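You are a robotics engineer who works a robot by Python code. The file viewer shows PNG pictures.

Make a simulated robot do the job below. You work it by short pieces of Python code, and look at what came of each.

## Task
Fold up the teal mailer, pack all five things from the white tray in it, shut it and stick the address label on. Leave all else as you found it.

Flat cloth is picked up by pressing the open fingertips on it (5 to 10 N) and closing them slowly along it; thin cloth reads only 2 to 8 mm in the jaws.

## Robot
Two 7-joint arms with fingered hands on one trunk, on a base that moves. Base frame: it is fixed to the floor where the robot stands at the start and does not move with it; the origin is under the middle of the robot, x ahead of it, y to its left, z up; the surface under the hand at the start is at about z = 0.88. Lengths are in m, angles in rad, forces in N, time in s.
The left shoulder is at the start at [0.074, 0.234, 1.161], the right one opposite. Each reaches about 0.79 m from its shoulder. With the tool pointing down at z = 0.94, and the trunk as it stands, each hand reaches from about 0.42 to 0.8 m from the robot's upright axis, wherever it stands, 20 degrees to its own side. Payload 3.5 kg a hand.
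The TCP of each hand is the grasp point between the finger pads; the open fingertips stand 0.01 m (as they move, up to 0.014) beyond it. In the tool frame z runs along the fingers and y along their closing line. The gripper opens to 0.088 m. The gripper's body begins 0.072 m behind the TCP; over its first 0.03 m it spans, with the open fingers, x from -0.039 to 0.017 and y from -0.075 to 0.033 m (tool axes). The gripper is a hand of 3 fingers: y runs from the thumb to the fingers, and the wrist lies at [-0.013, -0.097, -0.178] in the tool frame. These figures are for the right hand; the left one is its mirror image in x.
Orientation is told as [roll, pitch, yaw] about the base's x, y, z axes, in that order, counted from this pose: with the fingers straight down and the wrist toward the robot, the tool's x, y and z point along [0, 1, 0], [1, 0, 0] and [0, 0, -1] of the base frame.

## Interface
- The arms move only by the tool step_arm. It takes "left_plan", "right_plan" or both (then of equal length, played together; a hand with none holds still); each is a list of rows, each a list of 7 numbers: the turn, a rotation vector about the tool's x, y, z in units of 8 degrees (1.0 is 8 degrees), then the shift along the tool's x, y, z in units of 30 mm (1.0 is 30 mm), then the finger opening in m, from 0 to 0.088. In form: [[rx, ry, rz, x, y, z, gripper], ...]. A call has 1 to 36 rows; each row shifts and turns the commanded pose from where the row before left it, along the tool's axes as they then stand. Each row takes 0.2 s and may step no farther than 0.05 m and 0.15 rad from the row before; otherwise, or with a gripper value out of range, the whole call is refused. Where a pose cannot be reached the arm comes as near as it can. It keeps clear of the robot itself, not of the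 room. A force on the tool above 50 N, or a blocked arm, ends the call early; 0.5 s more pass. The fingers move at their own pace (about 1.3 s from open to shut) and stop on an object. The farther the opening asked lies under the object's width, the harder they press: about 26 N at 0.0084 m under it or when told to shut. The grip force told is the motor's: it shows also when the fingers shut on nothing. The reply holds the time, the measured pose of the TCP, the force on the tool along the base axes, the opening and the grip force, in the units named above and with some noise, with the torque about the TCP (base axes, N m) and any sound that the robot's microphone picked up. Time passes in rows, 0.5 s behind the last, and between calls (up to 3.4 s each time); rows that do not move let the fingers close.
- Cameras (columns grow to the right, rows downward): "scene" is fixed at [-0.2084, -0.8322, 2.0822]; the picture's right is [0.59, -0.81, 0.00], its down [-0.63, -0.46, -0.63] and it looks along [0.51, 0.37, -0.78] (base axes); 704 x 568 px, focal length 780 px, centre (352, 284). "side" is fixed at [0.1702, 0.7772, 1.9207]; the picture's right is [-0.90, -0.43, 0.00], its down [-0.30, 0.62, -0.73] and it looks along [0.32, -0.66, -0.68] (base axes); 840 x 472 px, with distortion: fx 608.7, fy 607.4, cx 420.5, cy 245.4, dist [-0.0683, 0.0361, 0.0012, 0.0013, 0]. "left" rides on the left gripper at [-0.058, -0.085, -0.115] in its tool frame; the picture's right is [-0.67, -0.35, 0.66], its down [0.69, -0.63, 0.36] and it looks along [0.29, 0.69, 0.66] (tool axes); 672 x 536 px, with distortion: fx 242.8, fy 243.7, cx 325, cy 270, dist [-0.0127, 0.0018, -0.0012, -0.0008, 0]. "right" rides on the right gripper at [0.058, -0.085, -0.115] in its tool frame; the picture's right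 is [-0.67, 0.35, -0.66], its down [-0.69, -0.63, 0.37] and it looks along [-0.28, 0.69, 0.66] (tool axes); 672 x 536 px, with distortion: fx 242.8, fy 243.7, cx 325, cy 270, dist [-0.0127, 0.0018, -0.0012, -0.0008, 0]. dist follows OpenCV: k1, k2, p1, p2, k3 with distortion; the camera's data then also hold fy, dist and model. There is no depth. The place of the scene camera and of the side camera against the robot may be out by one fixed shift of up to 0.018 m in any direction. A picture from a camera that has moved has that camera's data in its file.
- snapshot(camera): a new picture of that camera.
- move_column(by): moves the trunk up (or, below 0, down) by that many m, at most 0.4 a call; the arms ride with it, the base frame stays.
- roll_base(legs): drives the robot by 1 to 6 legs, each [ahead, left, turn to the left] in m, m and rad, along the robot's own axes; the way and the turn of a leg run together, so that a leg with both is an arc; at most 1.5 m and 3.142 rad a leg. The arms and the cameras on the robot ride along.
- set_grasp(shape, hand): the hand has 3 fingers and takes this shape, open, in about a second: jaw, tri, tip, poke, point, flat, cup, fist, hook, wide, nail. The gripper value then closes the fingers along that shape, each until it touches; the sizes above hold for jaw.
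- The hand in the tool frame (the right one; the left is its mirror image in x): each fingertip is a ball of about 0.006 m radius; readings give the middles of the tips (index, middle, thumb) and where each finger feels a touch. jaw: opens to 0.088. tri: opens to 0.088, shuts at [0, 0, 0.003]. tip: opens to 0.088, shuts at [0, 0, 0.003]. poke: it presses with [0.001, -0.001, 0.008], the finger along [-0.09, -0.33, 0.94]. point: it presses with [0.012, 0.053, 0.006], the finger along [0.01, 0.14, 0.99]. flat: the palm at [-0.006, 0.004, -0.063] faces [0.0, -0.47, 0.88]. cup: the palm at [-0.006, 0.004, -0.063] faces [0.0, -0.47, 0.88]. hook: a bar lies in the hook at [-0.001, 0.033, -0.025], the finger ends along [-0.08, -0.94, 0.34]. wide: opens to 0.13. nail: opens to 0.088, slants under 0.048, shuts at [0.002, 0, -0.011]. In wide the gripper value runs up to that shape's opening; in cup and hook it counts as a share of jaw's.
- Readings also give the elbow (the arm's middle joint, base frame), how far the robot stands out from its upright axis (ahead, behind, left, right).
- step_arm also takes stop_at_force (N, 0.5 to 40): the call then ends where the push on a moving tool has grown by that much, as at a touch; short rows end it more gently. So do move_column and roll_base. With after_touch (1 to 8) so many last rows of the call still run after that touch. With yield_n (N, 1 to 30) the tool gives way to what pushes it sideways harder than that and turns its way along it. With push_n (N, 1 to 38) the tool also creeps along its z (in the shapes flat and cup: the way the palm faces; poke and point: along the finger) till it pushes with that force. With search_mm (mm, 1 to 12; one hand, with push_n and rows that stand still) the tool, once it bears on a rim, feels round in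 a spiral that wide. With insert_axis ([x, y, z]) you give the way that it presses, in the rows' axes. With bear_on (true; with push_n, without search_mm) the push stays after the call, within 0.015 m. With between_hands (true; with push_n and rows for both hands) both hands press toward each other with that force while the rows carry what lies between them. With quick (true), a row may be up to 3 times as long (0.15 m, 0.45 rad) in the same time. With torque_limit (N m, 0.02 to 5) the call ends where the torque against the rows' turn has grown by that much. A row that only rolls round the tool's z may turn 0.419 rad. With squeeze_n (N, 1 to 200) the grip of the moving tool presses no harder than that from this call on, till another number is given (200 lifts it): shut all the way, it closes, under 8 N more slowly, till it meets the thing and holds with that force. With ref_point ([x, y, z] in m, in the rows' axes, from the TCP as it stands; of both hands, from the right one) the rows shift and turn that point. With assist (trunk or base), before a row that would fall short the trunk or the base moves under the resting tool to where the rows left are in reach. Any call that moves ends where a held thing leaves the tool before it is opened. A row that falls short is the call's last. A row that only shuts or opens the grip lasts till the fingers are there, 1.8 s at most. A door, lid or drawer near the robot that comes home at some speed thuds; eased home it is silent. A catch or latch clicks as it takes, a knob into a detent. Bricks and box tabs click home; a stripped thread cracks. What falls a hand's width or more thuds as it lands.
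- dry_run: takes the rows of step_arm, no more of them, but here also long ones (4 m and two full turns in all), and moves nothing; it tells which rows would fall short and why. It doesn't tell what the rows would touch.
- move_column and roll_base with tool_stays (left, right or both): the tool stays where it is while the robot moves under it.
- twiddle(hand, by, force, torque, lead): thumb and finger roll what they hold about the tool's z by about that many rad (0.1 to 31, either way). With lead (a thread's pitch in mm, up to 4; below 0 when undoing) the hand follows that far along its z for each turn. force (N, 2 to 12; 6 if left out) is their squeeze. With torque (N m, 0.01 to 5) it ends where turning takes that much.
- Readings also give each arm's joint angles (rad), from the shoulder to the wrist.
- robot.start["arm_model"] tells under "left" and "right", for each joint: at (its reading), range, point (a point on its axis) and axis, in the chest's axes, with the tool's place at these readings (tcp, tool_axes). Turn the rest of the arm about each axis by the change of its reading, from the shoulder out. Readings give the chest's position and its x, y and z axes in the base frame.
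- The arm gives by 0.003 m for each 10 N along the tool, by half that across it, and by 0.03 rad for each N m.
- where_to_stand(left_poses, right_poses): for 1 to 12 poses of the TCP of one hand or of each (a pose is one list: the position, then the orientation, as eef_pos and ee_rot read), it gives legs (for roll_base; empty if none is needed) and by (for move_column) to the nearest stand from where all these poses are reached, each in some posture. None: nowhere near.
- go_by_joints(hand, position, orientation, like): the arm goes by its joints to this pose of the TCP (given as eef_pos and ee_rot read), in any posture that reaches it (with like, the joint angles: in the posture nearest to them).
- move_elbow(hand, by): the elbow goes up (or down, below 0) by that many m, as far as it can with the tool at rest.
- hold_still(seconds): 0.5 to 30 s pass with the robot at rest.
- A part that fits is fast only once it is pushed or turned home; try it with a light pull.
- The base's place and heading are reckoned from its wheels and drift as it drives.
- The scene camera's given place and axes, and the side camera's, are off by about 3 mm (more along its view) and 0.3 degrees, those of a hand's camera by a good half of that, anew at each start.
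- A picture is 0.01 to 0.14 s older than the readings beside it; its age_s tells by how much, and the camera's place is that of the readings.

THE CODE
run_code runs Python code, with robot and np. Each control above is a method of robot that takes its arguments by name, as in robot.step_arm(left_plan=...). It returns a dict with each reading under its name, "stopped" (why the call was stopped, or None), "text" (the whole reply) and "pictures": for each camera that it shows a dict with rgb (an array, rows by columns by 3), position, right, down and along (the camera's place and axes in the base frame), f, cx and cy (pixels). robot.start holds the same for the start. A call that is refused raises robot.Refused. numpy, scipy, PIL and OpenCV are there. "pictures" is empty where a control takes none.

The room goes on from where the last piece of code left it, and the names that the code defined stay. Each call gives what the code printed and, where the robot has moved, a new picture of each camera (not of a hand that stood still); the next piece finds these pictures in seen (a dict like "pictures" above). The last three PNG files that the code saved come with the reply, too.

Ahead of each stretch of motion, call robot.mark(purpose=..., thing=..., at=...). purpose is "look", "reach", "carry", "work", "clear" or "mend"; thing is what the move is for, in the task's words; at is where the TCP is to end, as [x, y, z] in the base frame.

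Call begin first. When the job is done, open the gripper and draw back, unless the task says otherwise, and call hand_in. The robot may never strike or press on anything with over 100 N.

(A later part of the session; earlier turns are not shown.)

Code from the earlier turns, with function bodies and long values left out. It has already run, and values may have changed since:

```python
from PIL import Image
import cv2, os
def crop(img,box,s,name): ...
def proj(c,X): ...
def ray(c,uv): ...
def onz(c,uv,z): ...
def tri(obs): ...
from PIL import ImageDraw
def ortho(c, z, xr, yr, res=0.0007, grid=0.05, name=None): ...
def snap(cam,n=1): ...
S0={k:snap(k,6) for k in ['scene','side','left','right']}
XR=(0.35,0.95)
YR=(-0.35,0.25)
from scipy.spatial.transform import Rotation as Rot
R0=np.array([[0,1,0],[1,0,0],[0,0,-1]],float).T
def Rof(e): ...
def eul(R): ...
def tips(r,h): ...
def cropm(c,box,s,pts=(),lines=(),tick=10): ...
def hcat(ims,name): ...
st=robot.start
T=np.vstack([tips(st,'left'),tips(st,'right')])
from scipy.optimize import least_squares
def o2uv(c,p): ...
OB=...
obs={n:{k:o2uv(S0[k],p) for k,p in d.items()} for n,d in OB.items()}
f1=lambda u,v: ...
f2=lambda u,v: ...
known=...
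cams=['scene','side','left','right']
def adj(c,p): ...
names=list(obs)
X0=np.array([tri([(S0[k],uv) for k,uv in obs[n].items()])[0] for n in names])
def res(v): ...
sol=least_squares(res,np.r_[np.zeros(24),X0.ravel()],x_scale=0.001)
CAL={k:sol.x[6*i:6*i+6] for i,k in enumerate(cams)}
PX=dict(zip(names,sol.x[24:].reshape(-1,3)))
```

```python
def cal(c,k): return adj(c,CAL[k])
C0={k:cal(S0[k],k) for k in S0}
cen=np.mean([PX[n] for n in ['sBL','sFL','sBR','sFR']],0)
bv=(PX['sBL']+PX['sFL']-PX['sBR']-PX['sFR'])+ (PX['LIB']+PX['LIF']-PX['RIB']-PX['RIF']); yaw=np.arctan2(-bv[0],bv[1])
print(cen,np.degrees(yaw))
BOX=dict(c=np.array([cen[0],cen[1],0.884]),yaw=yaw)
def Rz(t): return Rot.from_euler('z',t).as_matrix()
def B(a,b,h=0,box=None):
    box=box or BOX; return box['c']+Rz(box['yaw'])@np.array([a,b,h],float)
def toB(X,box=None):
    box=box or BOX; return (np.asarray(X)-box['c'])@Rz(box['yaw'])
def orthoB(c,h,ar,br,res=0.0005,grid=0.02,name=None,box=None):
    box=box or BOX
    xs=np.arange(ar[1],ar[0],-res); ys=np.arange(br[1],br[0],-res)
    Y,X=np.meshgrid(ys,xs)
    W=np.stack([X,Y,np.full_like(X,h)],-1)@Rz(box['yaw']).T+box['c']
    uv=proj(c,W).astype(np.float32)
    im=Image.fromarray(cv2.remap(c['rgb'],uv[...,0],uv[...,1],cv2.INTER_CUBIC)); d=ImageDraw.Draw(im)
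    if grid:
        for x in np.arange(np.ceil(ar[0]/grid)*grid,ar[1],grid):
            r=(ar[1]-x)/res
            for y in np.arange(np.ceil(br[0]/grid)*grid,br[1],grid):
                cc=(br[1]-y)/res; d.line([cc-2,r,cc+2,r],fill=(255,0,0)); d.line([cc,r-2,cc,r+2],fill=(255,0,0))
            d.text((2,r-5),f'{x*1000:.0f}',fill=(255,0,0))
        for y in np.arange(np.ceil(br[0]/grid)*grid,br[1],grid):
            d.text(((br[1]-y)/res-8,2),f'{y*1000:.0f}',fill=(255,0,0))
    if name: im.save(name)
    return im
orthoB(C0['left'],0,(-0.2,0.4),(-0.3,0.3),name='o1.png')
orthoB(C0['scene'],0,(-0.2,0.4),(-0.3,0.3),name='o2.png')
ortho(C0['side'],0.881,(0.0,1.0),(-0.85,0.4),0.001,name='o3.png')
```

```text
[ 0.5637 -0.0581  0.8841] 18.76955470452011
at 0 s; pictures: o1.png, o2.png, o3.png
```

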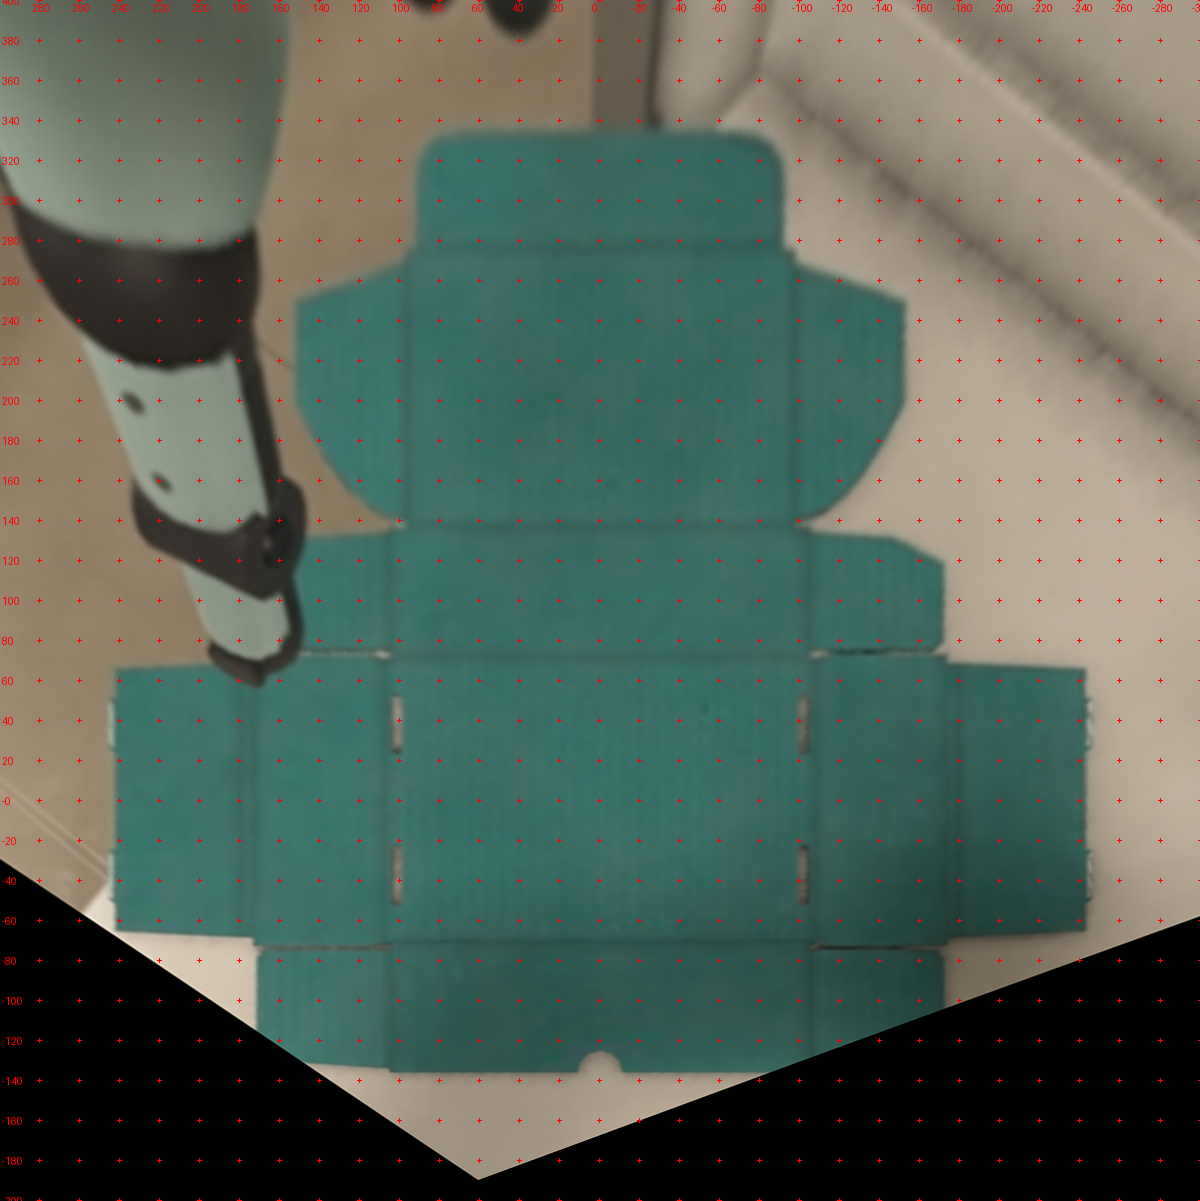

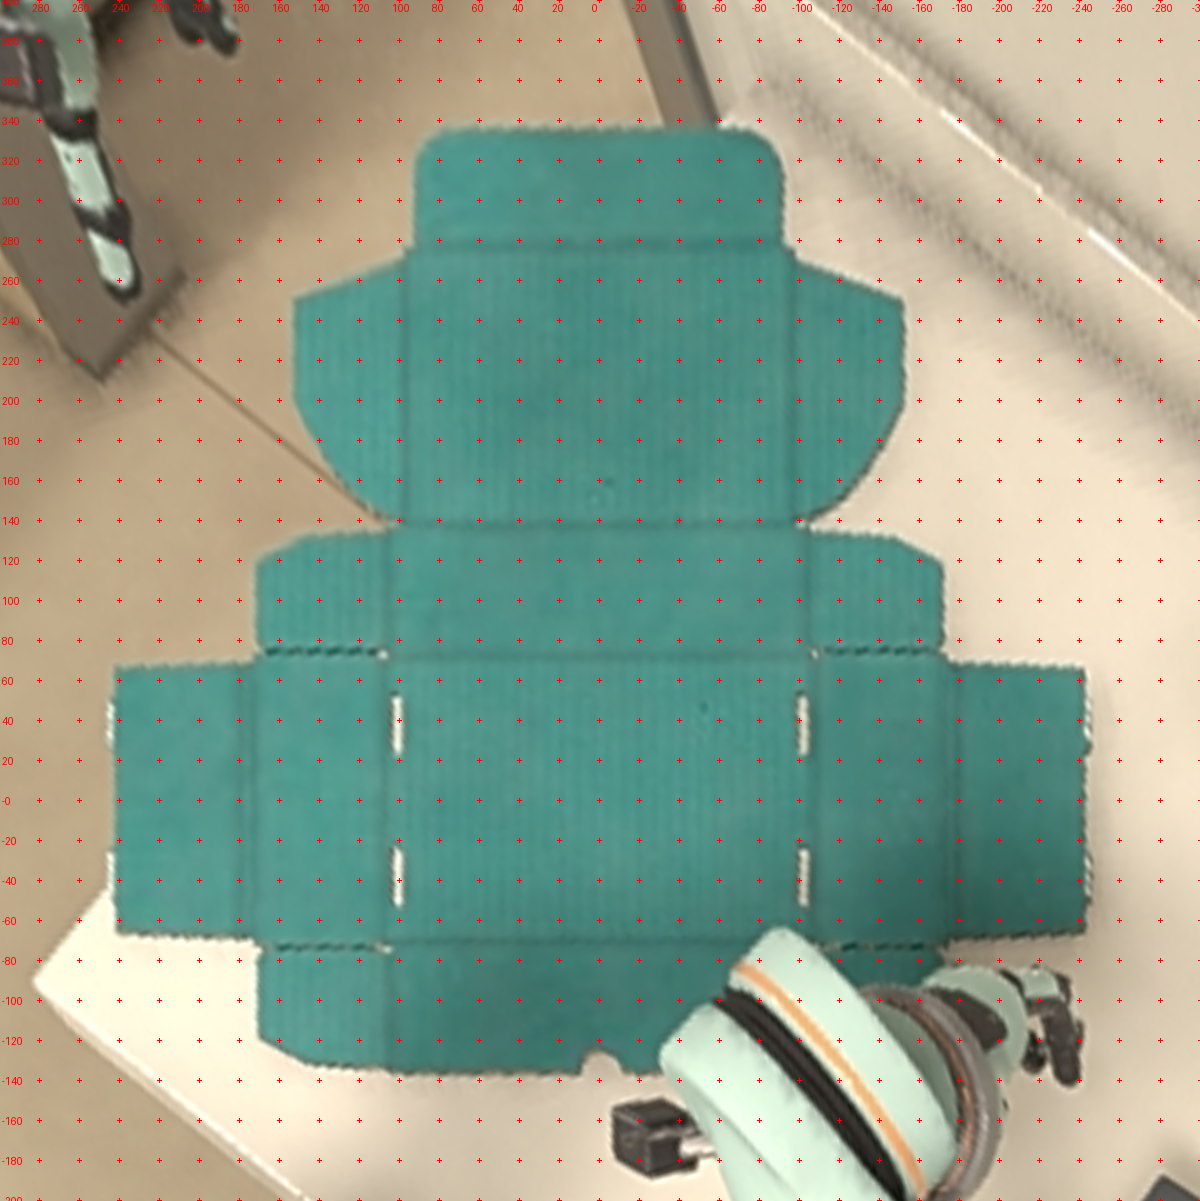

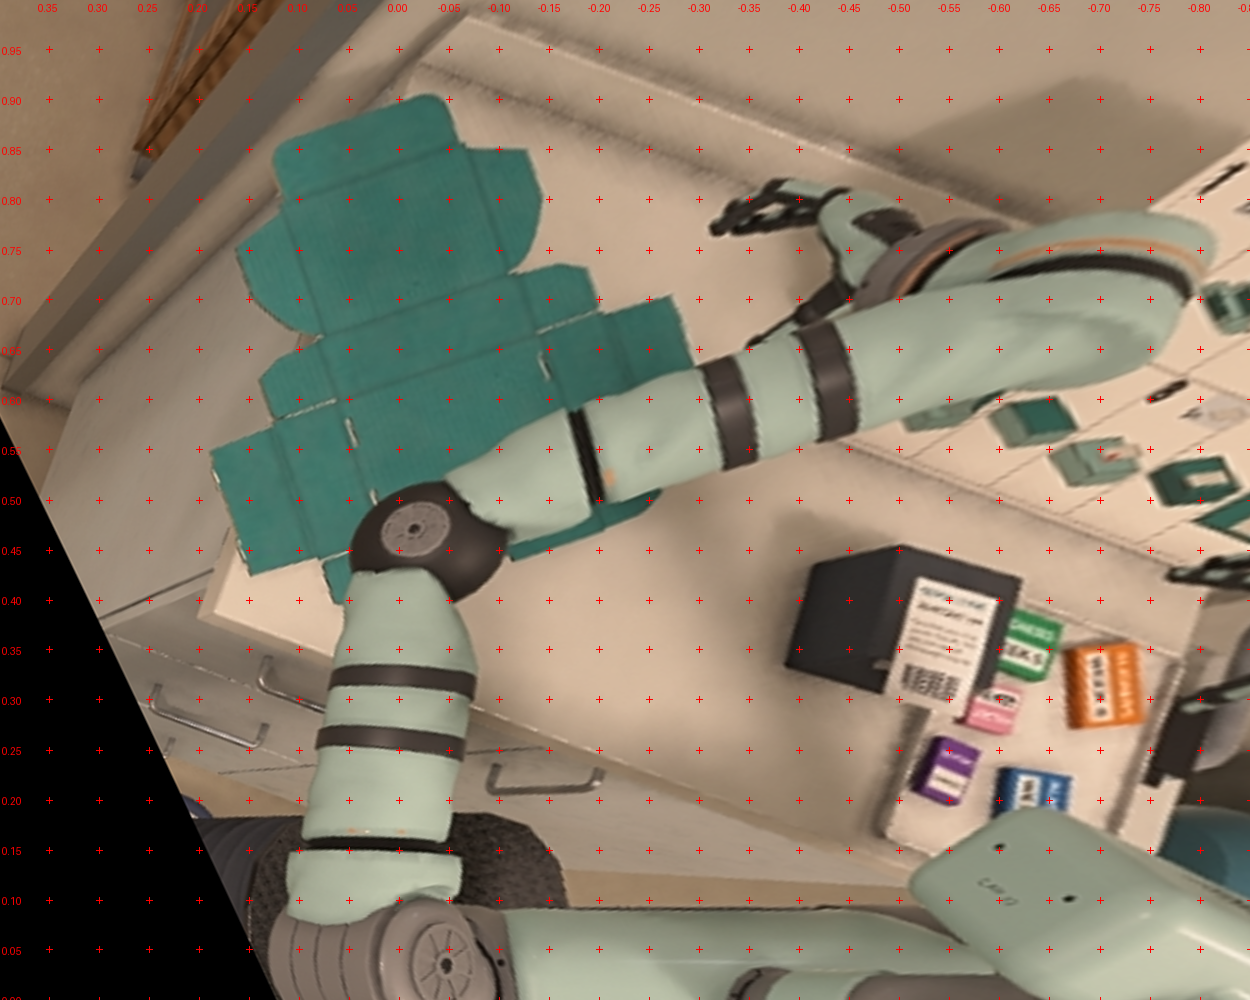

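```python
AM=robot.start['arm_model']
def chest(r): return np.array(r['chest position']),np.array(r['chest axes']).T
def fk(h,q,ch):
    m=AM[h]; R=np.eye(3); t=np.zeros(3); pts=[]
    for i in range(7):
        p=np.array(m['point'][i]); pts.append(R@p+t)
        Ri=Rot.from_rotvec(np.array(m['axis'][i])/np.linalg.norm(m['axis'][i])*(q[i]-m['at'][i])).as_matrix()
        t=R@(p-Ri@p)+t; R=R@Ri
    cp,cR=ch
    return cp+cR@(R@np.array(m['tcp'])+t), cR@R@np.array(m['tool_axes']).T, np.array(pts)@cR.T+cp
def ik(h,p,R,q0,ch,w=0.003):
    lo,hi=np.array(AM[h]['range']).T; lo=lo+.04;hi=hi-.04; q0=np.clip(q0,lo+1e-3,hi-1e-3)
    def f(q):
        a,b,_=fk(h,q,ch); return np.r_[a-p,0.2*Rot.from_matrix(b@R.T).as_rotvec(),w*(q-q0)]
    s=least_squares(f,q0,bounds=(lo,hi)); return s.x,np.linalg.norm(s.fun[:3]),np.linalg.norm(s.fun[3:6])/0.2
for h in ['left','right']:
    p,R,pts=fk(h,st[h+'_joint angles'],chest(st)); print(p,eul(R),pts[3])
D=np.radians
def ori(yaw,pitch=0,roll=0):
    # yaw about z; pitch>0 raises the fingers (tool z swings toward tool y); roll>0 swings tool z toward the hand's left
    return Rz(D(yaw))@Rot.from_euler('x',D(roll)).as_matrix()@Rot.from_euler('y',-D(pitch)).as_matrix()@R0
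print(ori(0,20)[:,2],ori(0,0,20)[:,2])
LAST=dict(st)
CMD={h:(np.array(st[h+'_eef_pos']),Rof(st[h+'_ee_rot'])) for h in ['left','right']}
GRIP={'left':0.088,'right':0.088}
def meas(h,r=None):
    r=r or LAST; return np.array(r[h+'_eef_pos']),Rof(r[h+'_ee_rot'])
def sync(h): CMD[h]=meas(h)
def torows(start,poses):
    rows=[];p,R=start
    for (p2,R2,g) in poses:
        rows.append(list(Rot.from_matrix(R.T@R2).as_rotvec()/D(8))+list(R.T@(p2-p)/0.03)+[float(g)]); p,R=p2,R2
    return [[float(x) for x in r] for r in rows]
from scipy.interpolate import PchipInterpolator
from scipy.spatial.transform import Slerp
def path(h,wps,v=0.035,w=0.12,n=None,start=None,ease=True,g0=None):
    """smooth path through waypoints (p,R,g) -> list of poses"""
    s=start or CMD[h]; W=[(s[0],s[1],GRIP[h] if g0 is None else g0)]+[(np.array(a[0],float),a[1],a[2] if len(a)>2 else None) for a in wps]
    for i in range(1,len(W)):
        if W[i][2] is None: W[i]=(W[i][0],W[i][1],W[i-1][2])
    c=[0]
    for a,b in zip(W[:-1],W[1:]):
        c.append(c[-1]+max(np.linalg.norm(b[0]-a[0])/v,Rot.from_matrix(a[1].T@b[1]).magnitude()/w,0.05))
    c=np.array(c); Pp=PchipInterpolator(c,np.array([a[0] for a in W])); Sl=Slerp(c,Rot.from_matrix([a[1] for a in W]))
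    n=n or int(np.ceil(c[-1]))+(2 if ease else 0)
    while True:
        sp=np.ones(n)
        if ease and n>=4: sp[0]=sp[-1]=0.35; sp[1]=sp[-2]=0.75
        t=np.minimum(np.cumsum(sp)/sp.sum()*c[-1],c[-1])
        out=[(Pp(x),Sl(x).as_matrix(),float(np.interp(x,c,[a[2] for a in W]))) for x in t]
        rr=np.array(torows(s,out))
        if np.linalg.norm(rr[:,:3],axis=1).max()*D(8)<0.148 and np.linalg.norm(rr[:,3:6],axis=1).max()*0.03<0.049: return out
        n+=1
def show(r,hs=('left','right')):
    print('t',r['time_s'],'stopped:',r['stopped'])
    for h in hs:
        p,R=meas(h,r); print(h,'pos',p,'box',toB(p),'err',p-CMD[h][0],'rot err',round(Rot.from_matrix(R@CMD[h][1].T).magnitude(),3),'F',r[h+'_ft_force'],'w',r[h+'_grip_width'],'gf',r[h+'_gripper_force'])
    for l in r['text'].split('\n'):
        if not any(l.startswith(k) for k in ['time_s','left_eef','right_eef','left_ee_','right_ee_','left_ft','right_ft','left_grip','right_grip','left_shape','right_shape','left_torque','right_torque','left_fingertips','right_fingertips','left_joint','right_joint','left_elbow','right_elbow','trunk travel','robot x','stands out','chest']): print('  |',l)
def run(L=None,R=None,quiet=False,**kw):
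    global LAST
    pl={'left':L,'right':R}; pl={h:list(p) for h,p in pl.items() if p is not None}
    n=max(len(p) for p in pl.values())
    for h in pl: pl[h]+= [pl[h][-1]]*(n-len(pl[h]))
    for i in range(0,n,36):
        a={h+'_plan':torows(CMD[h],pl[h][i:i+36]) for h in pl}
        r=robot.step_arm(**a,**kw); LAST=r
        for h in pl:
            e=pl[h][i:i+36][-1]; CMD[h]=(e[0],e[1]); GRIP[h]=e[2]
        if r['stopped']:
            for h in pl: sync(h)
            break
    if not quiet: show(r)
    return r
def dry(L=None,R=None,start=None):
    a={}
    n=max(len(p) for p in (L,R) if p is not None)
    for h,p in (('left',L),('right',R)):
        if p is None: continue
        p=list(p)+[p[-1]]*(n-len(p))
        if n>36: p=[p[int(round(i))] for i in np.linspace(0,n-1,36)]
        a[h+'_plan']=torows(CMD[h],p)
    r=robot.dry_run(**a); print(r['text'][:900]); return r
def chk(h,poses,ch=None,q=None,every=1):
    ch=ch or chest(LAST); q=np.array(LAST[h+'_joint angles']) if q is None else q
    for i,(p,R,*_) in enumerate(poses):
        q,e,er=ik(h,p,R,q,ch)
        if i%every==0 or i==len(poses)-1 or e>0.002: print(i,'err %.3f %.2f'%(e,er),q.round(2),'elbow',fk(h,q,ch)[2][3].round(3))
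    return q
by=np.degrees(BOX['yaw'])
def lidpt(th,r,b,off=0.009):
    th=D(th); return B(0.071+r*np.cos(th)+off*np.sin(th),b,r*np.sin(th)-off*np.cos(th))
for yw,pt in [(-90,0),(-70,0),(-55,0),(-70,-15)]:
    R=ori(by+yw,pt); tip=np.array([0,0.089,-0.016])
    print(yw,pt)
    chk('left',[(lidpt(th,0.135,0.135)-R@tip,R) for th in [0,45,90,120]])
```

```text
[ 0.5496 -0.0147  1.1807] [ 0.0008 -0.0019 -0.0023] [0.3741 0.1958 1.1651]
[ 0.3147 -0.4148  1.1302] [-0.0002 -0.0026  0.0009] [-0.01   -0.5363  1.1697]
[ 0.342   0.     -0.9397] [ 0.      0.342  -0.9397]
-90 0
0 err 0.011 0.05 [ 1.38  0.44 -0.35  0.21  1.76 -1.5  -1.  ] elbow [0.367 0.276 1.095]
1 err 0.000 0.00 [ 1.3   0.6  -0.4   0.74  1.93 -1.79 -0.49] elbow [0.354 0.327 1.089]
2 err 0.000 0.00 [ 1.12  0.82 -0.46  1.44  2.07 -1.79 -0.03] elbow [0.314 0.398 1.069]
3 err 0.000 0.00 [ 0.98  0.89 -0.45  1.78  2.03 -1.72  0.14] elbow [0.285 0.425 1.049]
-70 0
0 err 0.000 0.00 [ 1.05  0.47 -0.2   0.91  1.45 -1.52 -0.32] elbow [0.324 0.318 1.008]
1 err 0.000 0.00 [ 1.06  0.6  -0.24  1.25  1.63 -1.77  0.06] elbow [0.322 0.35  1.026]
2 err 0.000 0.00 [ 0.97  0.76 -0.32  1.74  1.79 -1.86  0.48] elbow [0.296 0.397 1.029]
3 err 0.000 0.00 [ 0.87  0.81 -0.35  2.04  1.77 -1.85  0.68] elbow [0.273 0.415 1.013]
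-55 0
0 err 0.000 0.00 [ 0.94  0.52 -0.32  1.2   1.29 -1.43  0.13] elbow [0.302 0.337 0.985]
1 err 0.000 0.00 [ 1.    0.64 -0.34  1.48  1.47 -1.7   0.45] elbow [0.309 0.365 1.016]
2 err 0.000 0.00 [ 0.98  0.8  -0.41  1.91  1.63 -1.85  0.88] elbow [0.294 0.404 1.034]
3 err 0.000 0.00 [ 0.91  0.84 -0.46  2.18  1.62 -1.89  1.1 ] elbow [0.278 0.418 1.025]
-70 -15
0 err 0.000 0.00 [ 1.26  0.46 -0.39  0.69  1.48 -1.69 -0.17] elbow [0.355 0.292 1.062]
1 err 0.000 0.00 [ 1.28  0.6  -0.43  1.06  1.74 -1.99  0.22] elbow [0.351 0.328 1.082]
2 err 0.000 0.00 [ 1.24  0.81 -0.56  1.58  2.02 -2.07  0.66] elbow [0.33  0.384 1.095]
3 err 0.000 0.00 [ 1.17  0.88 -0.6   1.89  2.03 -2.03  0.87] elbow [0.313 0.406 1.087]
at 0 s; pictures: none, as the robot has not moved
```

```python
robot.mark(purpose='reach',thing='teal mailer: overhanging lid',at=[float(x) for x in B(0.206,0.225,0.0)])
LAST=robot.set_grasp(shape='flat',hand='left'); show(LAST); print(LAST['left_fingertips'])
a=cal(snap('scene',3),'scene'); b=cal(snap('side',3),'side')
T=tips(LAST,'left')
hcat([cropm(a,(170,40,290,145),7,T),cropm(b,(360,140,460,245),7,T)],'c1.png')
for yw,rl in [(65,-30),(65,8),(90,-30),(90,0),(75,-30)]:
    print(yw,rl); chk('right',[(B(-0.005,-0.045,0.06),ori(by+30)),(B(-0.005,-0.045,0.009),ori(by+yw,0,rl))])
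```

```text
t 0.9 stopped: None
left pos [ 0.553  -0.0176  1.1783] box [0.0029 0.0418 0.2943] err [-0.0002 -0.0004  0.0004] rot err 0.002 F [0.3, 0.2, 0.4] w 0.0 gf 0.0
right pos [ 0.3178 -0.4168  1.1269] box [-0.3483 -0.2605  0.2429] err [0.0001 0.0005 0.0002] rot err 0.0 F [-0.3, 0.2, -0.8] w 0.0875 gf 0.1
[[-0.0087, 0.0798, -0.0181], [0.0087, 0.0857, -0.0144], [-0.0419, 0.0424, -0.0367]]
65 -30
0 err 0.000 0.00 [ 0.93  0.33 -0.17  1.58  1.41 -1.97  0.39] elbow [ 0.303 -0.29   0.965]
1 err 0.000 0.00 [ 0.73  0.35 -0.23  1.69  1.28 -1.62 -0.58] elbow [ 0.257 -0.307  0.924]
65 8
0 err 0.000 0.00 [ 0.93  0.33 -0.17  1.58  1.41 -1.97  0.39] elbow [ 0.303 -0.29   0.965]
1 err 0.000 0.00 [ 1.07  0.26 -0.07  1.04  1.77 -2.18 -0.23] elbow [ 0.328 -0.259  0.995]
90 -30
0 err 0.000 0.00 [ 0.93  0.33 -0.17  1.58  1.41 -1.97  0.39] elbow [ 0.303 -0.29   0.965]
1 err 0.000 0.00 [ 0.81  0.25 -0.03  1.47  1.64 -1.96 -0.97] elbow [ 0.276 -0.279  0.934]
90 0
0 err 0.000 0.00 [ 0.93  0.33 -0.17  1.58  1.41 -1.97  0.39] elbow [ 0.303 -0.29   0.965]
1 err 0.000 0.00 [ 1.15  0.23 -0.04  0.9   1.88 -2.38 -0.58] elbow [ 0.34  -0.243  1.014]
75 -30
0 err 0.000 0.00 [ 0.93  0.33 -0.17  1.58  1.41 -1.97  0.39] elbow [ 0.303 -0.29   0.965]
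1 err 0.000 0.00 [ 0.75  0.31 -0.14  1.61  1.43 -1.73 -0.77] elbow [ 0.262 -0.296  0.925]
at 1 s; pictures: scene, left, side, c1.png
```

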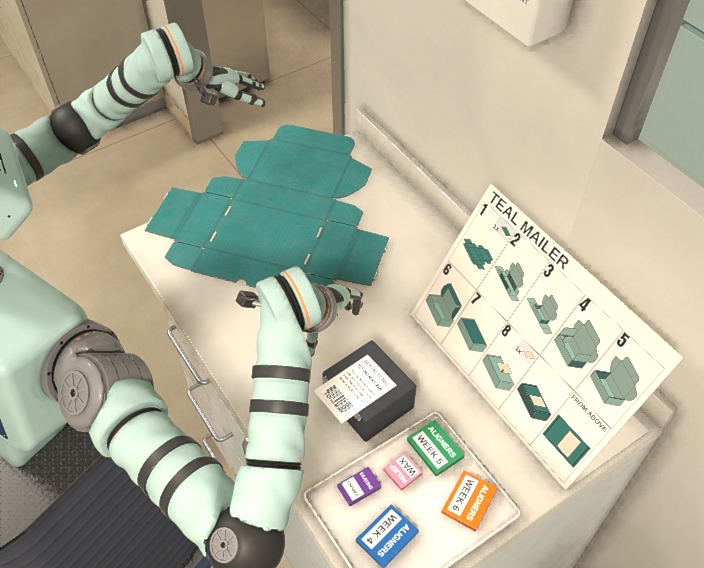

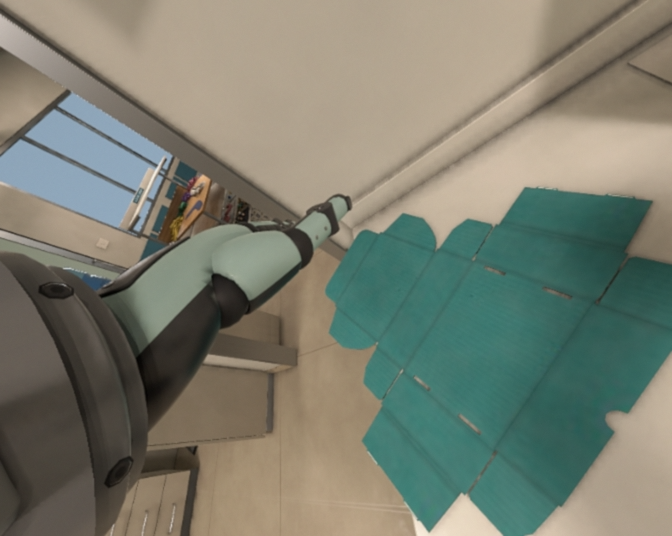

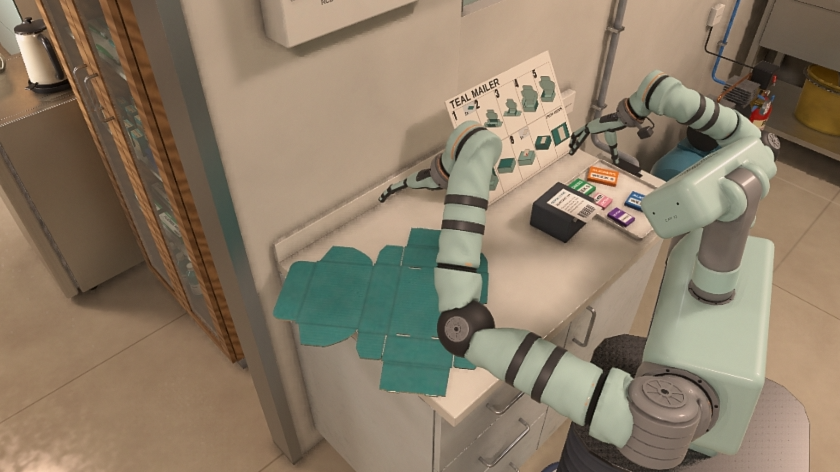

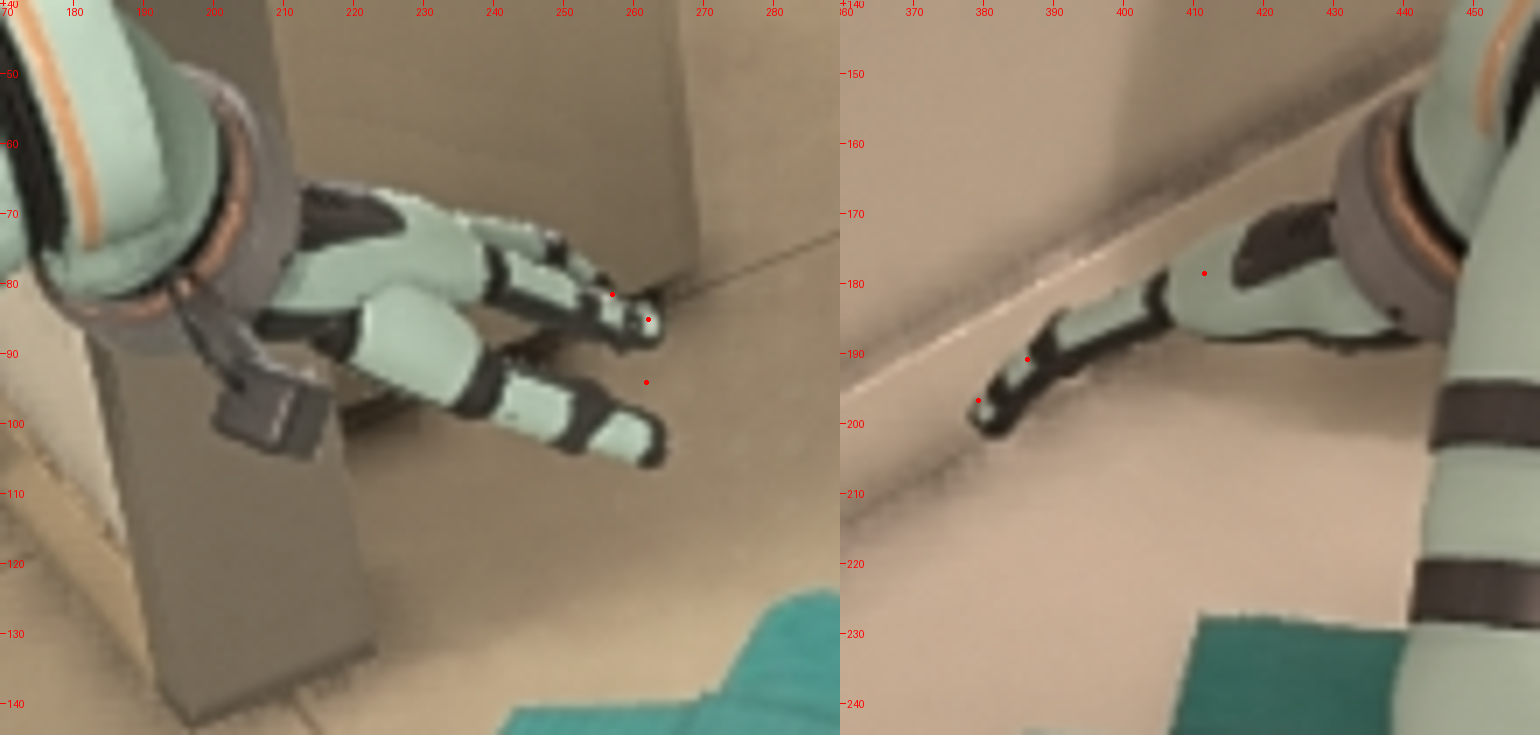

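```python
TIPF={'left':np.array([0.0,0.084,-0.0155]),'right':np.array([0.0,0.084,-0.0155])}
GRIP['left']=0.088
def ft(h,p,R,g=None): return (np.array(p)-R@TIPF[h],R,g)
RL=ori(by-72,0)
Lp=path('left',[ft('left',B(0.17,0.20,0.12),ori(by-60)),ft('left',B(0.196,0.19,0.0),RL),ft('left',B(0.20,0.175,-0.028),RL)])
RH=ori(by+70,0,-28)
Rp=path('right',[(B(-0.08,-0.11,0.16),ori(by+35,0,-10),0.06),(B(-0.005,-0.045,0.03),RH,0.06)])
n=max(len(Lp),len(Rp)); print(len(Lp),len(Rp))
r=dry(Lp,Rp); print({k:v for k,v in r.items() if k not in('text','pictures')})
```

```text
16 17
right hand would fall short: row 12, 13, 14, 15, 16, 17 (row 12: joint 1, 2 at its end (1 is at the shoulder); short by 0.01 m and 0.035 rad; another posture of the arm reaches the last pose; with assist the robot looks for a place from which the rows are in reach)
left fingertips at the last pose, as now bent (base frame): [[0.685, 0.172, 0.859], [0.704, 0.177, 0.855], [0.636, 0.182, 0.878]]
right fingertips at the last pose, as now bent (base frame): [[0.569, -0.053, 0.911], [0.582, -0.052, 0.916], [0.571, -0.152, 0.914]]
{'stopped': None, 'right hand would fall short': 'row 12, 13, 14, 15, 16, 17 (row 12: joint 1, 2 at its end (1 is at the shoulder); short by 0.01 m and 0.035 rad; another posture of the arm reaches the last pose; with assist the robot looks for a place from which the rows are in reach)', 'left fingertips at the last pose, as now bent (base frame)': [[0.685, 0.172, 0.859], [0.704, 0.177, 0.855], [0.636, 0.182, 0.878]], 'right fingertips at the last pose, as now bent (base frame)': [[0.569, -0.053, 0.911], [0.582, -0.052, 0.916], [0.571, -0.152, 0.914]]}
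at 1 s; pictures: scene, side
```

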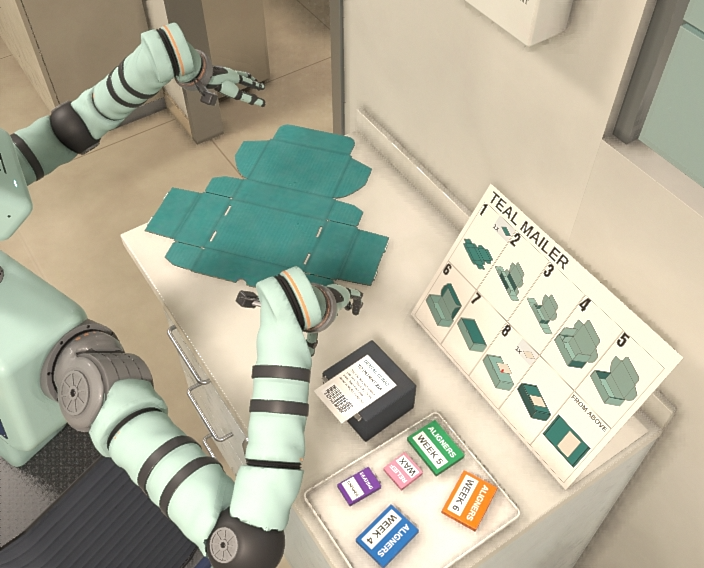

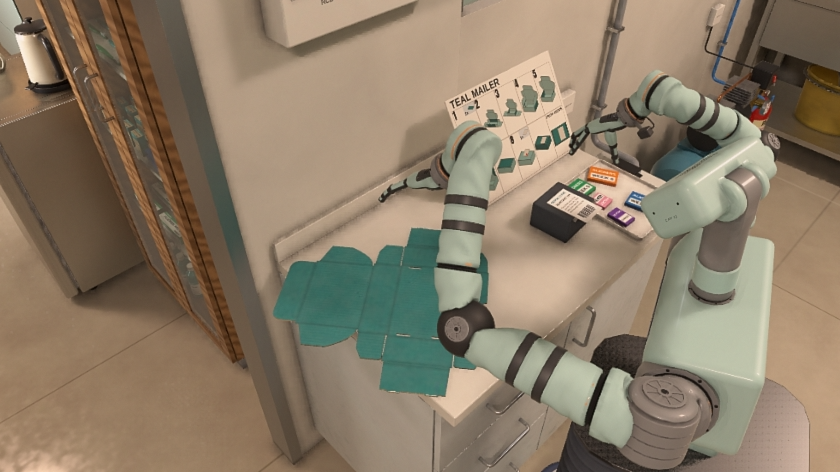

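```python
def ikz(h,p,R,q0,ch,ez):
    lo,hi=np.array(AM[h]['range']).T; lo=lo+.06;hi=hi-.06; q0=np.clip(q0,lo+1e-3,hi-1e-3)
    def f(q):
        a,b,pts=fk(h,q,ch); return np.r_[a-p,0.2*Rot.from_matrix(b@R.T).as_rotvec(),0.0005*(q-q0),0.05*(pts[3][2]-ez)]
    s=least_squares(f,q0,bounds=(lo,hi)); return s.x,np.linalg.norm(s.fun[:3]),np.linalg.norm(s.fun[3:6])/0.2
qn=np.array([1.2,0.6,-0.5,1.5,1.7,-1.9,0])
ch=chest(LAST)
for nm,p,R in [('pre',B(-0.03,-0.07,0.13),ori(by+60,0,-20)),('hold',B(-0.005,-0.045,0.009),RH),('hold up',np.array([0.44,-0.045,0.893]),ori(70,0,5))]:
    for ez in [1.0,1.05,1.1,1.15]:
        q,e,er=ikz('right',p,R,qn,ch,ez); pts=fk('right',q,ch)[2]; print(nm,ez,'%.3f %.2f'%(e,er),q.round(2),pts[3],pts[5])
# linear joint interpolation from the present posture
q1,_,_=ikz('right',B(-0.03,-0.07,0.13),ori(by+60,0,-20),qn,ch,1.13); q0=np.array(LAST['right_joint angles'])
for t in np.linspace(0,1,7):
    p,R,pts=fk('right',q0+(q1-q0)*t,ch); print(p,pts[3],pts[5])
```

```text
pre 1.0 0.000 0.00 [ 0.98  0.54 -0.19  1.73  1.72 -1.99 -0.06] [ 0.3094 -0.3433  1.0003] [ 0.491  -0.2196  1.1854]
pre 1.05 0.000 0.00 [ 1.06  0.79 -0.45  1.74  1.77 -1.65 -0.12] [ 0.3076 -0.3942  1.0498] [ 0.491  -0.2196  1.1854]
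pre 1.1 0.000 0.00 [ 1.18  0.96 -0.7   1.75  1.82 -1.38 -0.17] [ 0.3049 -0.4209  1.0995] [ 0.491  -0.2196  1.1854]
pre 1.15 0.000 0.00 [ 1.35  1.09 -0.98  1.76  1.87 -1.15 -0.23] [ 0.3019 -0.4328  1.1491] [ 0.491  -0.2196  1.1854]
hold 1.0 0.000 0.00 [ 0.91  0.71 -0.63  1.64  1.52 -1.23 -0.59] [ 0.2871 -0.3831  0.9997] [ 0.4991 -0.1977  1.056 ]
hold 1.05 0.000 0.00 [ 1.06  0.86 -0.9   1.65  1.57 -0.99 -0.58] [ 0.3001 -0.4047  1.0493] [ 0.4991 -0.1977  1.056 ]
hold 1.1 0.000 0.00 [ 1.24  0.95 -1.19  1.65  1.63 -0.76 -0.59] [ 0.312  -0.4114  1.099 ] [ 0.4991 -0.1977  1.056 ]
hold 1.15 0.000 0.00 [ 1.46  0.99 -1.51  1.66  1.7  -0.53 -0.63] [ 0.3232 -0.4051  1.1485] [ 0.4991 -0.1976  1.056 ]
hold up 1.0 0.000 0.00 [ 0.92  0.72 -0.74  1.92  1.66 -1.45  0.33] [ 0.2871 -0.3832  0.9997] [ 0.4333 -0.1457  1.069 ]
hold up 1.05 0.000 0.00 [ 1.07  0.85 -0.97  1.92  1.67 -1.21  0.31] [ 0.3029 -0.401   1.0495] [ 0.4333 -0.1457  1.069 ]
hold up 1.1 0.000 0.00 [ 1.26  0.93 -1.21  1.93  1.69 -0.98  0.28] [ 0.3158 -0.4062  1.0992] [ 0.4333 -0.1457  1.069 ]
hold up 1.15 0.000 0.00 [ 1.47  0.98 -1.48  1.93  1.72 -0.76  0.25] [ 0.3265 -0.4002  1.1488] [ 0.4333 -0.1457  1.069 ]
[ 0.3147 -0.4145  1.1301] [-0.0096 -0.5364  1.1701] [ 0.2177 -0.4272  1.3079]
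[ 0.3512 -0.4143  1.0994] [ 0.018  -0.54    1.1236] [ 0.2508 -0.4577  1.2703]
[ 0.3988 -0.3893  1.0679] [ 0.0642 -0.5364  1.0855] [ 0.3009 -0.4617  1.2302]
[ 0.4504 -0.3385  1.0425] [ 0.1244 -0.5234  1.0635] [ 0.3617 -0.4336  1.1982]
[ 0.4965 -0.2689  1.0263] [ 0.1905 -0.5004  1.0628] [ 0.4206 -0.3757  1.1812]
[ 0.5312 -0.1948  1.0175] [ 0.2531 -0.4684  1.0854] [ 0.4653 -0.2988  1.1788]
[ 0.5578 -0.1341  1.014 ] [ 0.3031 -0.4295  1.1293] [ 0.491  -0.2196  1.1854]
at 1 s; pictures: none, as the robot has not moved
```

```python
sync('left')
Lp=path('left',[ft('left',B(0.17,0.20,0.12),ori(by-60)),ft('left',B(0.196,0.19,0.0),RL),ft('left',B(0.20,0.175,-0.028),RL)])
robot.mark(purpose='reach',thing='teal mailer: overhanging lid',at=[float(x) for x in Lp[-1][0]])
r=run(L=Lp); print(r['left_fingertips'],r['left_elbow'],r['left_joint angles'],r['chest position'])
pp=B(-0.03,-0.07,0.13); Rpre=ori(by+60,0,-20)
robot.mark(purpose='reach',thing='teal mailer: base, to hold it down',at=[float(x) for x in B(-0.005,-0.045,0.009)])
LAST=robot.go_by_joints(hand='right',position=[float(x) for x in pp],orientation=[float(x) for x in eul(Rpre)],like=[float(x) for x in q1])
CMD['right']=(pp,Rpre); show(LAST); print(LAST['right_elbow'],LAST['right_joint angles'],LAST['chest position'])
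```

```text
t 5.1 stopped: None
left pos [0.6477 0.24   0.8403] box [ 0.1754  0.2552 -0.0437] err [ 0.0012  0.0008 -0.0002] rot err 0.004 F [-0.5, 0.7, -0.5] w 0.0 gf 0.1
right pos [ 0.3176 -0.4169  1.1268] box [-0.3485 -0.2605  0.2428] err [-0.0001  0.0004  0.0001] rot err 0.0 F [0.3, 0.0, -0.3] w 0.0876 gf 0.1
  | left joints allow a turn about the tool's z of: [0.349, -2.443]
[[-0.0087, 0.0798, -0.0181], [0.0089, 0.0895, -0.0159], [-0.0341, 0.0473, -0.0387]] [0.3112, 0.316, 0.9861] [0.965, 0.403, 0.075, 0.944, 1.346, -1.679, -0.428] [0.014, -0.0003, 1.1488]
t 8.8 stopped: None
left pos [0.6459 0.2412 0.8399] box [ 0.1741  0.257  -0.0441] err [-0.0006  0.002  -0.0006] rot err 0.003 F [0.1, 0.2, 1.2] w 0.0 gf 0.2
right pos [ 0.5584 -0.1334  1.0132] box [-0.0293 -0.0696  0.1292] err [ 0.0006  0.0007 -0.0008] rot err 0.006 F [-0.3, 0.5, 0.3] w 0.0875 gf 0.1
[0.3003, -0.4299, 1.1305] [1.271, 1.049, -0.857, 1.775, 1.84, -1.237, -0.192] [0.0161, -0.0001, 1.1487]
at 9 s; pictures: scene, right, left, side
```

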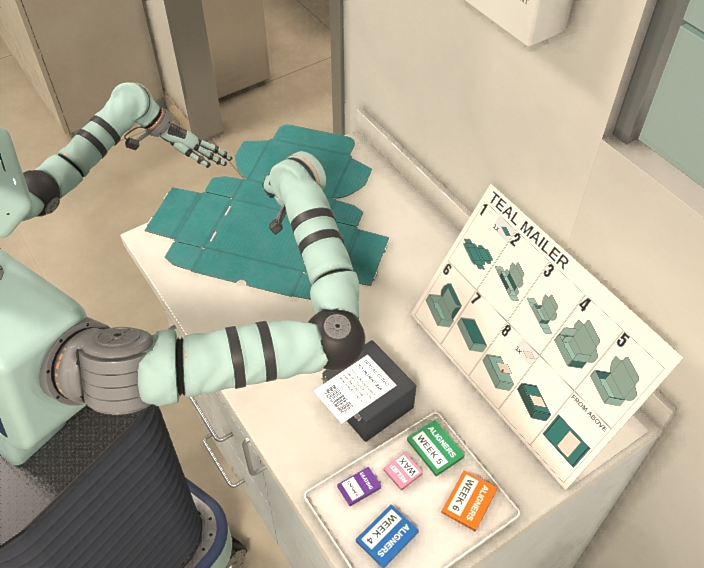

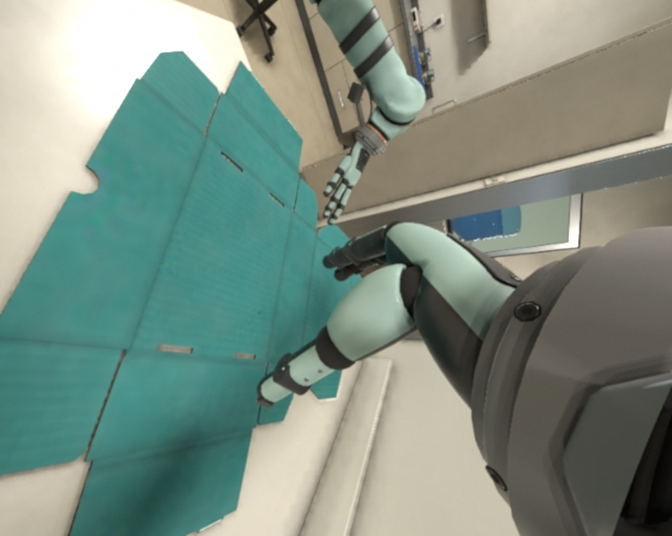

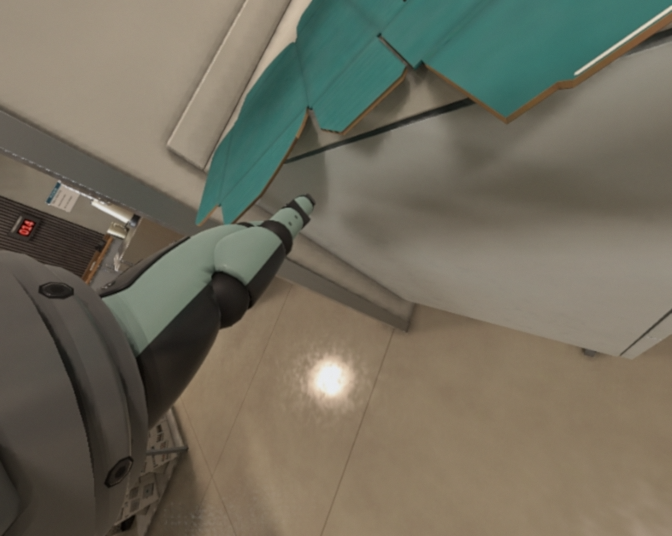

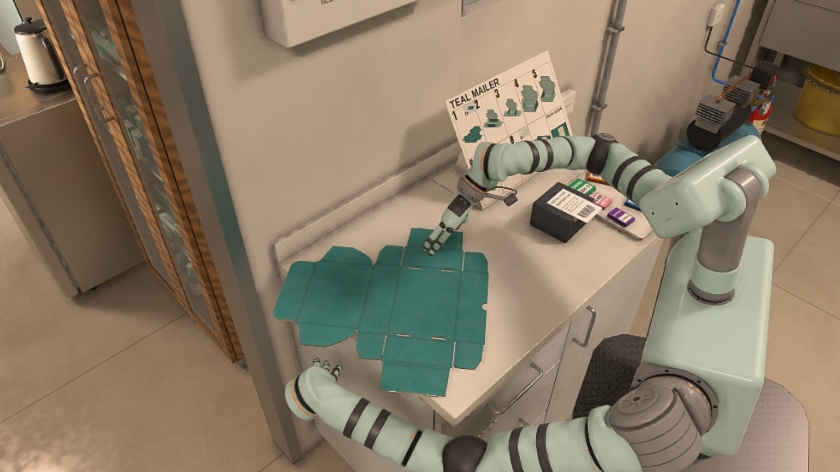

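```python
RH=ori(by+70,2,-28)
Rp=path('right',[(B(-0.008,-0.048,0.05),RH,0.055),(B(-0.005,-0.045,0.018),RH,0.055)],v=0.025)
run(R=Rp,quiet=True); print(LAST['right_fingertips'],toB(tips(LAST,'right')))
Rp=[(B(-0.005,-0.045,h),RH,0.055) for h in np.arange(0.016,0.001,-0.002)]
r=run(R=Rp,stop_at_force=10); print(toB(tips(LAST,'right')),LAST['right_fingertips'],LAST['right_elbow'])
```

```text
[[0.0059, 0.0301, 0.0027], [-0.0088, 0.0323, 0.0032], [-0.0001, -0.0286, 0.003]] [[ 0.0004 -0.0151  0.0158]
 [ 0.0136 -0.0176  0.0222]
 [-0.0136 -0.0725  0.0163]]
t 12.8 stopped: stopped in row 8 (right hand): the force on the tool changed by as much as was asked; the commanded pose now lies on the row's line, as far along as the tool got
left pos [0.6458 0.2412 0.8399] box [ 0.174   0.257  -0.0441] err [-0.0007  0.002  -0.0006] rot err 0.003 F [0.0, 0.4, 0.6] w 0.0 gf 0.1
right pos [ 0.5736 -0.1026  0.8942] box [-0.005  -0.0453  0.0102] err [0. 0. 0.] rot err 0.0 F [0.6, -0.2, 2.7] w 0.0554 gf 0.1
  | right_touch: [[0.0085, 0.0358, 0.0094], -, [0.0028, -0.0387, 0.0099]]
  | right joints allow a turn about the tool's z of: [2.269, -3.84]
  | stopped in row 8 (right hand): the force on the tool changed by as much as was asked; the commanded pose now lies on the row's line, as far along as the tool got
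[[ 0.0034 -0.013   0.006 ]
 [ 0.0151 -0.0173  0.0122]
 [-0.0146 -0.0773  0.0064]] [[0.0048, 0.0331, 0.0034], [-0.009, 0.0331, 0.0038], [0.0, -0.0335, 0.0031]] [0.2954, -0.4082, 1.0403]
at 13 s; pictures: scene, right, side
```

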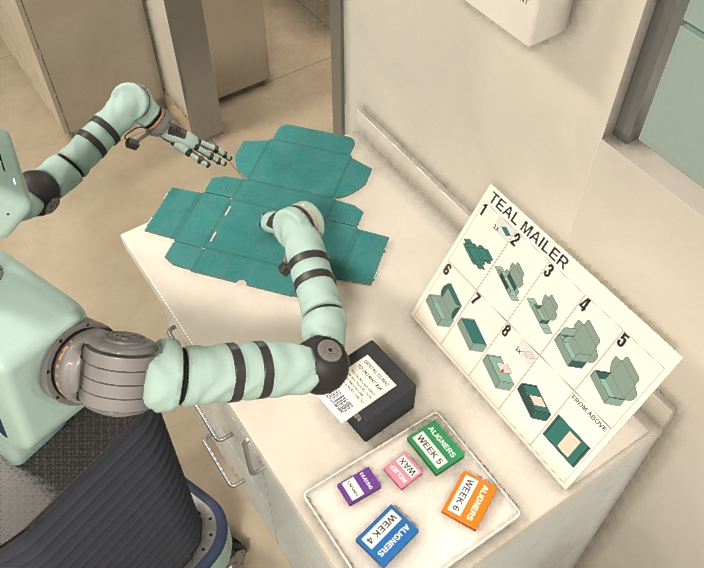

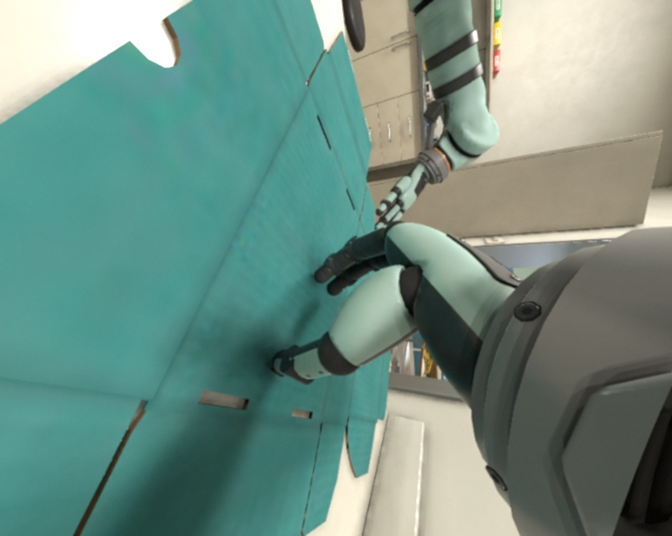

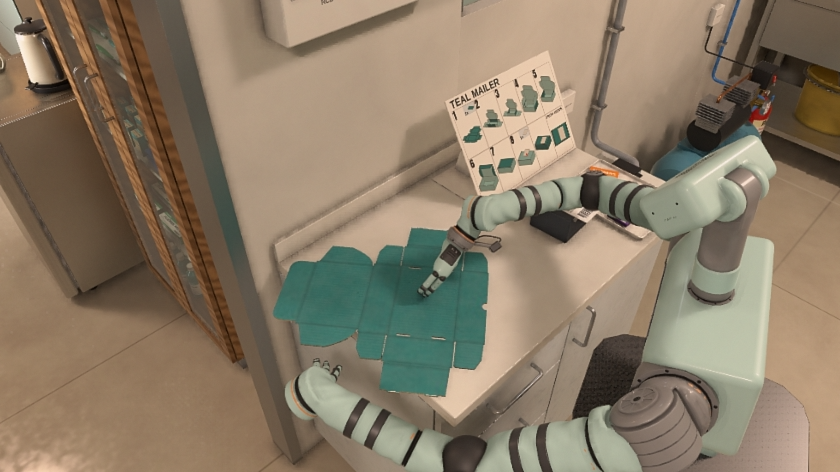

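```python
# label corners from the start pictures
lab={'BL':dict(right=f1(359,554),side=f2(583,813)),'BR':dict(right=f1(471,711),side=f2(665,742)),
     'FL':dict(right=f1(80,751),side=f2(785,915)),'FR':dict(right=f1(233,956),side=f2(868,840))}
LAB={}
for n,d in lab.items():
    X,e=tri([(C0[k],uv) for k,uv in d.items()]); LAB[n]=X; print(n,X,np.round(e,4))
def Tm(axis,pt,ang):
    R=Rot.from_rotvec(np.array(axis,float)*D(ang)).as_matrix(); M=np.eye(4); M[:3,:3]=R; pt=np.array([pt[0],pt[1],-1.5])/1000; M[:3,3]=pt-R@pt; return M
def mir(P,s): return [(a,b*s) for a,b in P]
PAN={'base':(None,None,None,[(-71,-108.5),(-71,108.5),(71,108.5),(71,-108.5)]),
 'F':('base',(0,1,0),(-71,0),[(-71,-105),(-136,-105),(-136,105),(-71,105)]),
 'K':('base',(0,-1,0),(71,0),[(71,-105),(138,-105),(138,105),(71,105)]),
 'lid':('K',(0,-1,0),(138,0),[(138,-96.5),(278,-96.5),(278,96.5),(138,96.5)]),
 'tuck':('lid',(0,-1,0),(278,0),[(278,-92),(318,-92),(330,-87),(335,-76),(335,76),(330,87),(318,92),(278,92)])}
for s,n in [(1,'L'),(-1,'R')]:
    PAN['eF'+n]=('F',(s,0,0),(0,105*s),mir([(-74,105),(-74,168),(-78,172),(-119,172),(-131,147),(-134,105)],s))
    PAN['eK'+n]=('K',(s,0,0),(0,105*s),mir([(75,105),(75,168),(79,172),(119,172),(131,147),(134,105)],s))
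    PAN['o'+n]=('base',(s,0,0),(0,108.5*s),mir([(-72,108.5),(-72,172.5),(72,172.5),(72,108.5)],s))
    PAN['s'+n]=('o'+n,(s,0,0),(0,172.5*s),mir([(-69,172.5),(-69,180.5),(69,180.5),(69,172.5)],s))
    PAN['i'+n]=('s'+n,(s,0,0),(0,180.5*s),mir([(-68,180.5),(-65.5,243),(65.5,243),(68,180.5)],s))
    PAN['d'+n]=('lid',(s,0,0),(0,96.5*s),mir([(140,96.5),(143,112),(155,126),(172,138),(200,153),(250,153),(270,96.5)],s))
ANG={k:0.0 for k in PAN}
def panT(n,ang):
    if n=='base': return np.eye(4)
    par,ax,pt,_=PAN[n]; return panT(par,ang)@Tm(ax,pt,ang.get(n,0))
def ppt(n,a,b,z=0,ang=None,box=None):
    v=panT(n,ang or ANG)@np.array([a/1000,b/1000,z/1000,1]); return B(*v[:3],box=box)
def polys(ang=None,box=None,names=None):
    return [np.array([ppt(n,a,b,0,ang,box) for a,b in PAN[n][3]+PAN[n][3][:1]]) for n in (names or PAN)]
def autobox(c,pts,m=15):
    uv=proj(c,np.vstack(pts)); Hh,W=c['rgb'].shape[:2]
    return (int(max(0,uv[:,0].min()-m)),int(max(0,uv[:,1].min()-m)),int(min(W,uv[:,0].max()+m)),int(min(Hh,uv[:,1].max()+m)))
def look(cams=('scene','side'),ang=None,ov=True,name='v.png',n=3,size=800,names=None,pts=()):
    ims=[]; global CUR
    for k in cams:
        c=cal(snap(k,n),k); CUR[k]=c; L=polys(ang,names=names); bx=autobox(c,L); s=size/max(bx[2]-bx[0],bx[3]-bx[1])
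        ims.append(cropm(c,bx,s,pts=pts,lines=L if ov else (),tick=20))
    hcat(ims,name)
CUR={}
look(('side','right'))
```

```text
BL [ 0.4055 -0.4226  0.9576] [0.0002 0.0002]
BR [ 0.3848 -0.4956  0.9587] [0.0003 0.0003]
FL [ 0.2959 -0.3915  0.9565] [0.0005 0.0005]
FR [ 0.2738 -0.4642  0.9575] [0.0016 0.0016]
at 13 s; pictures: v.png
```

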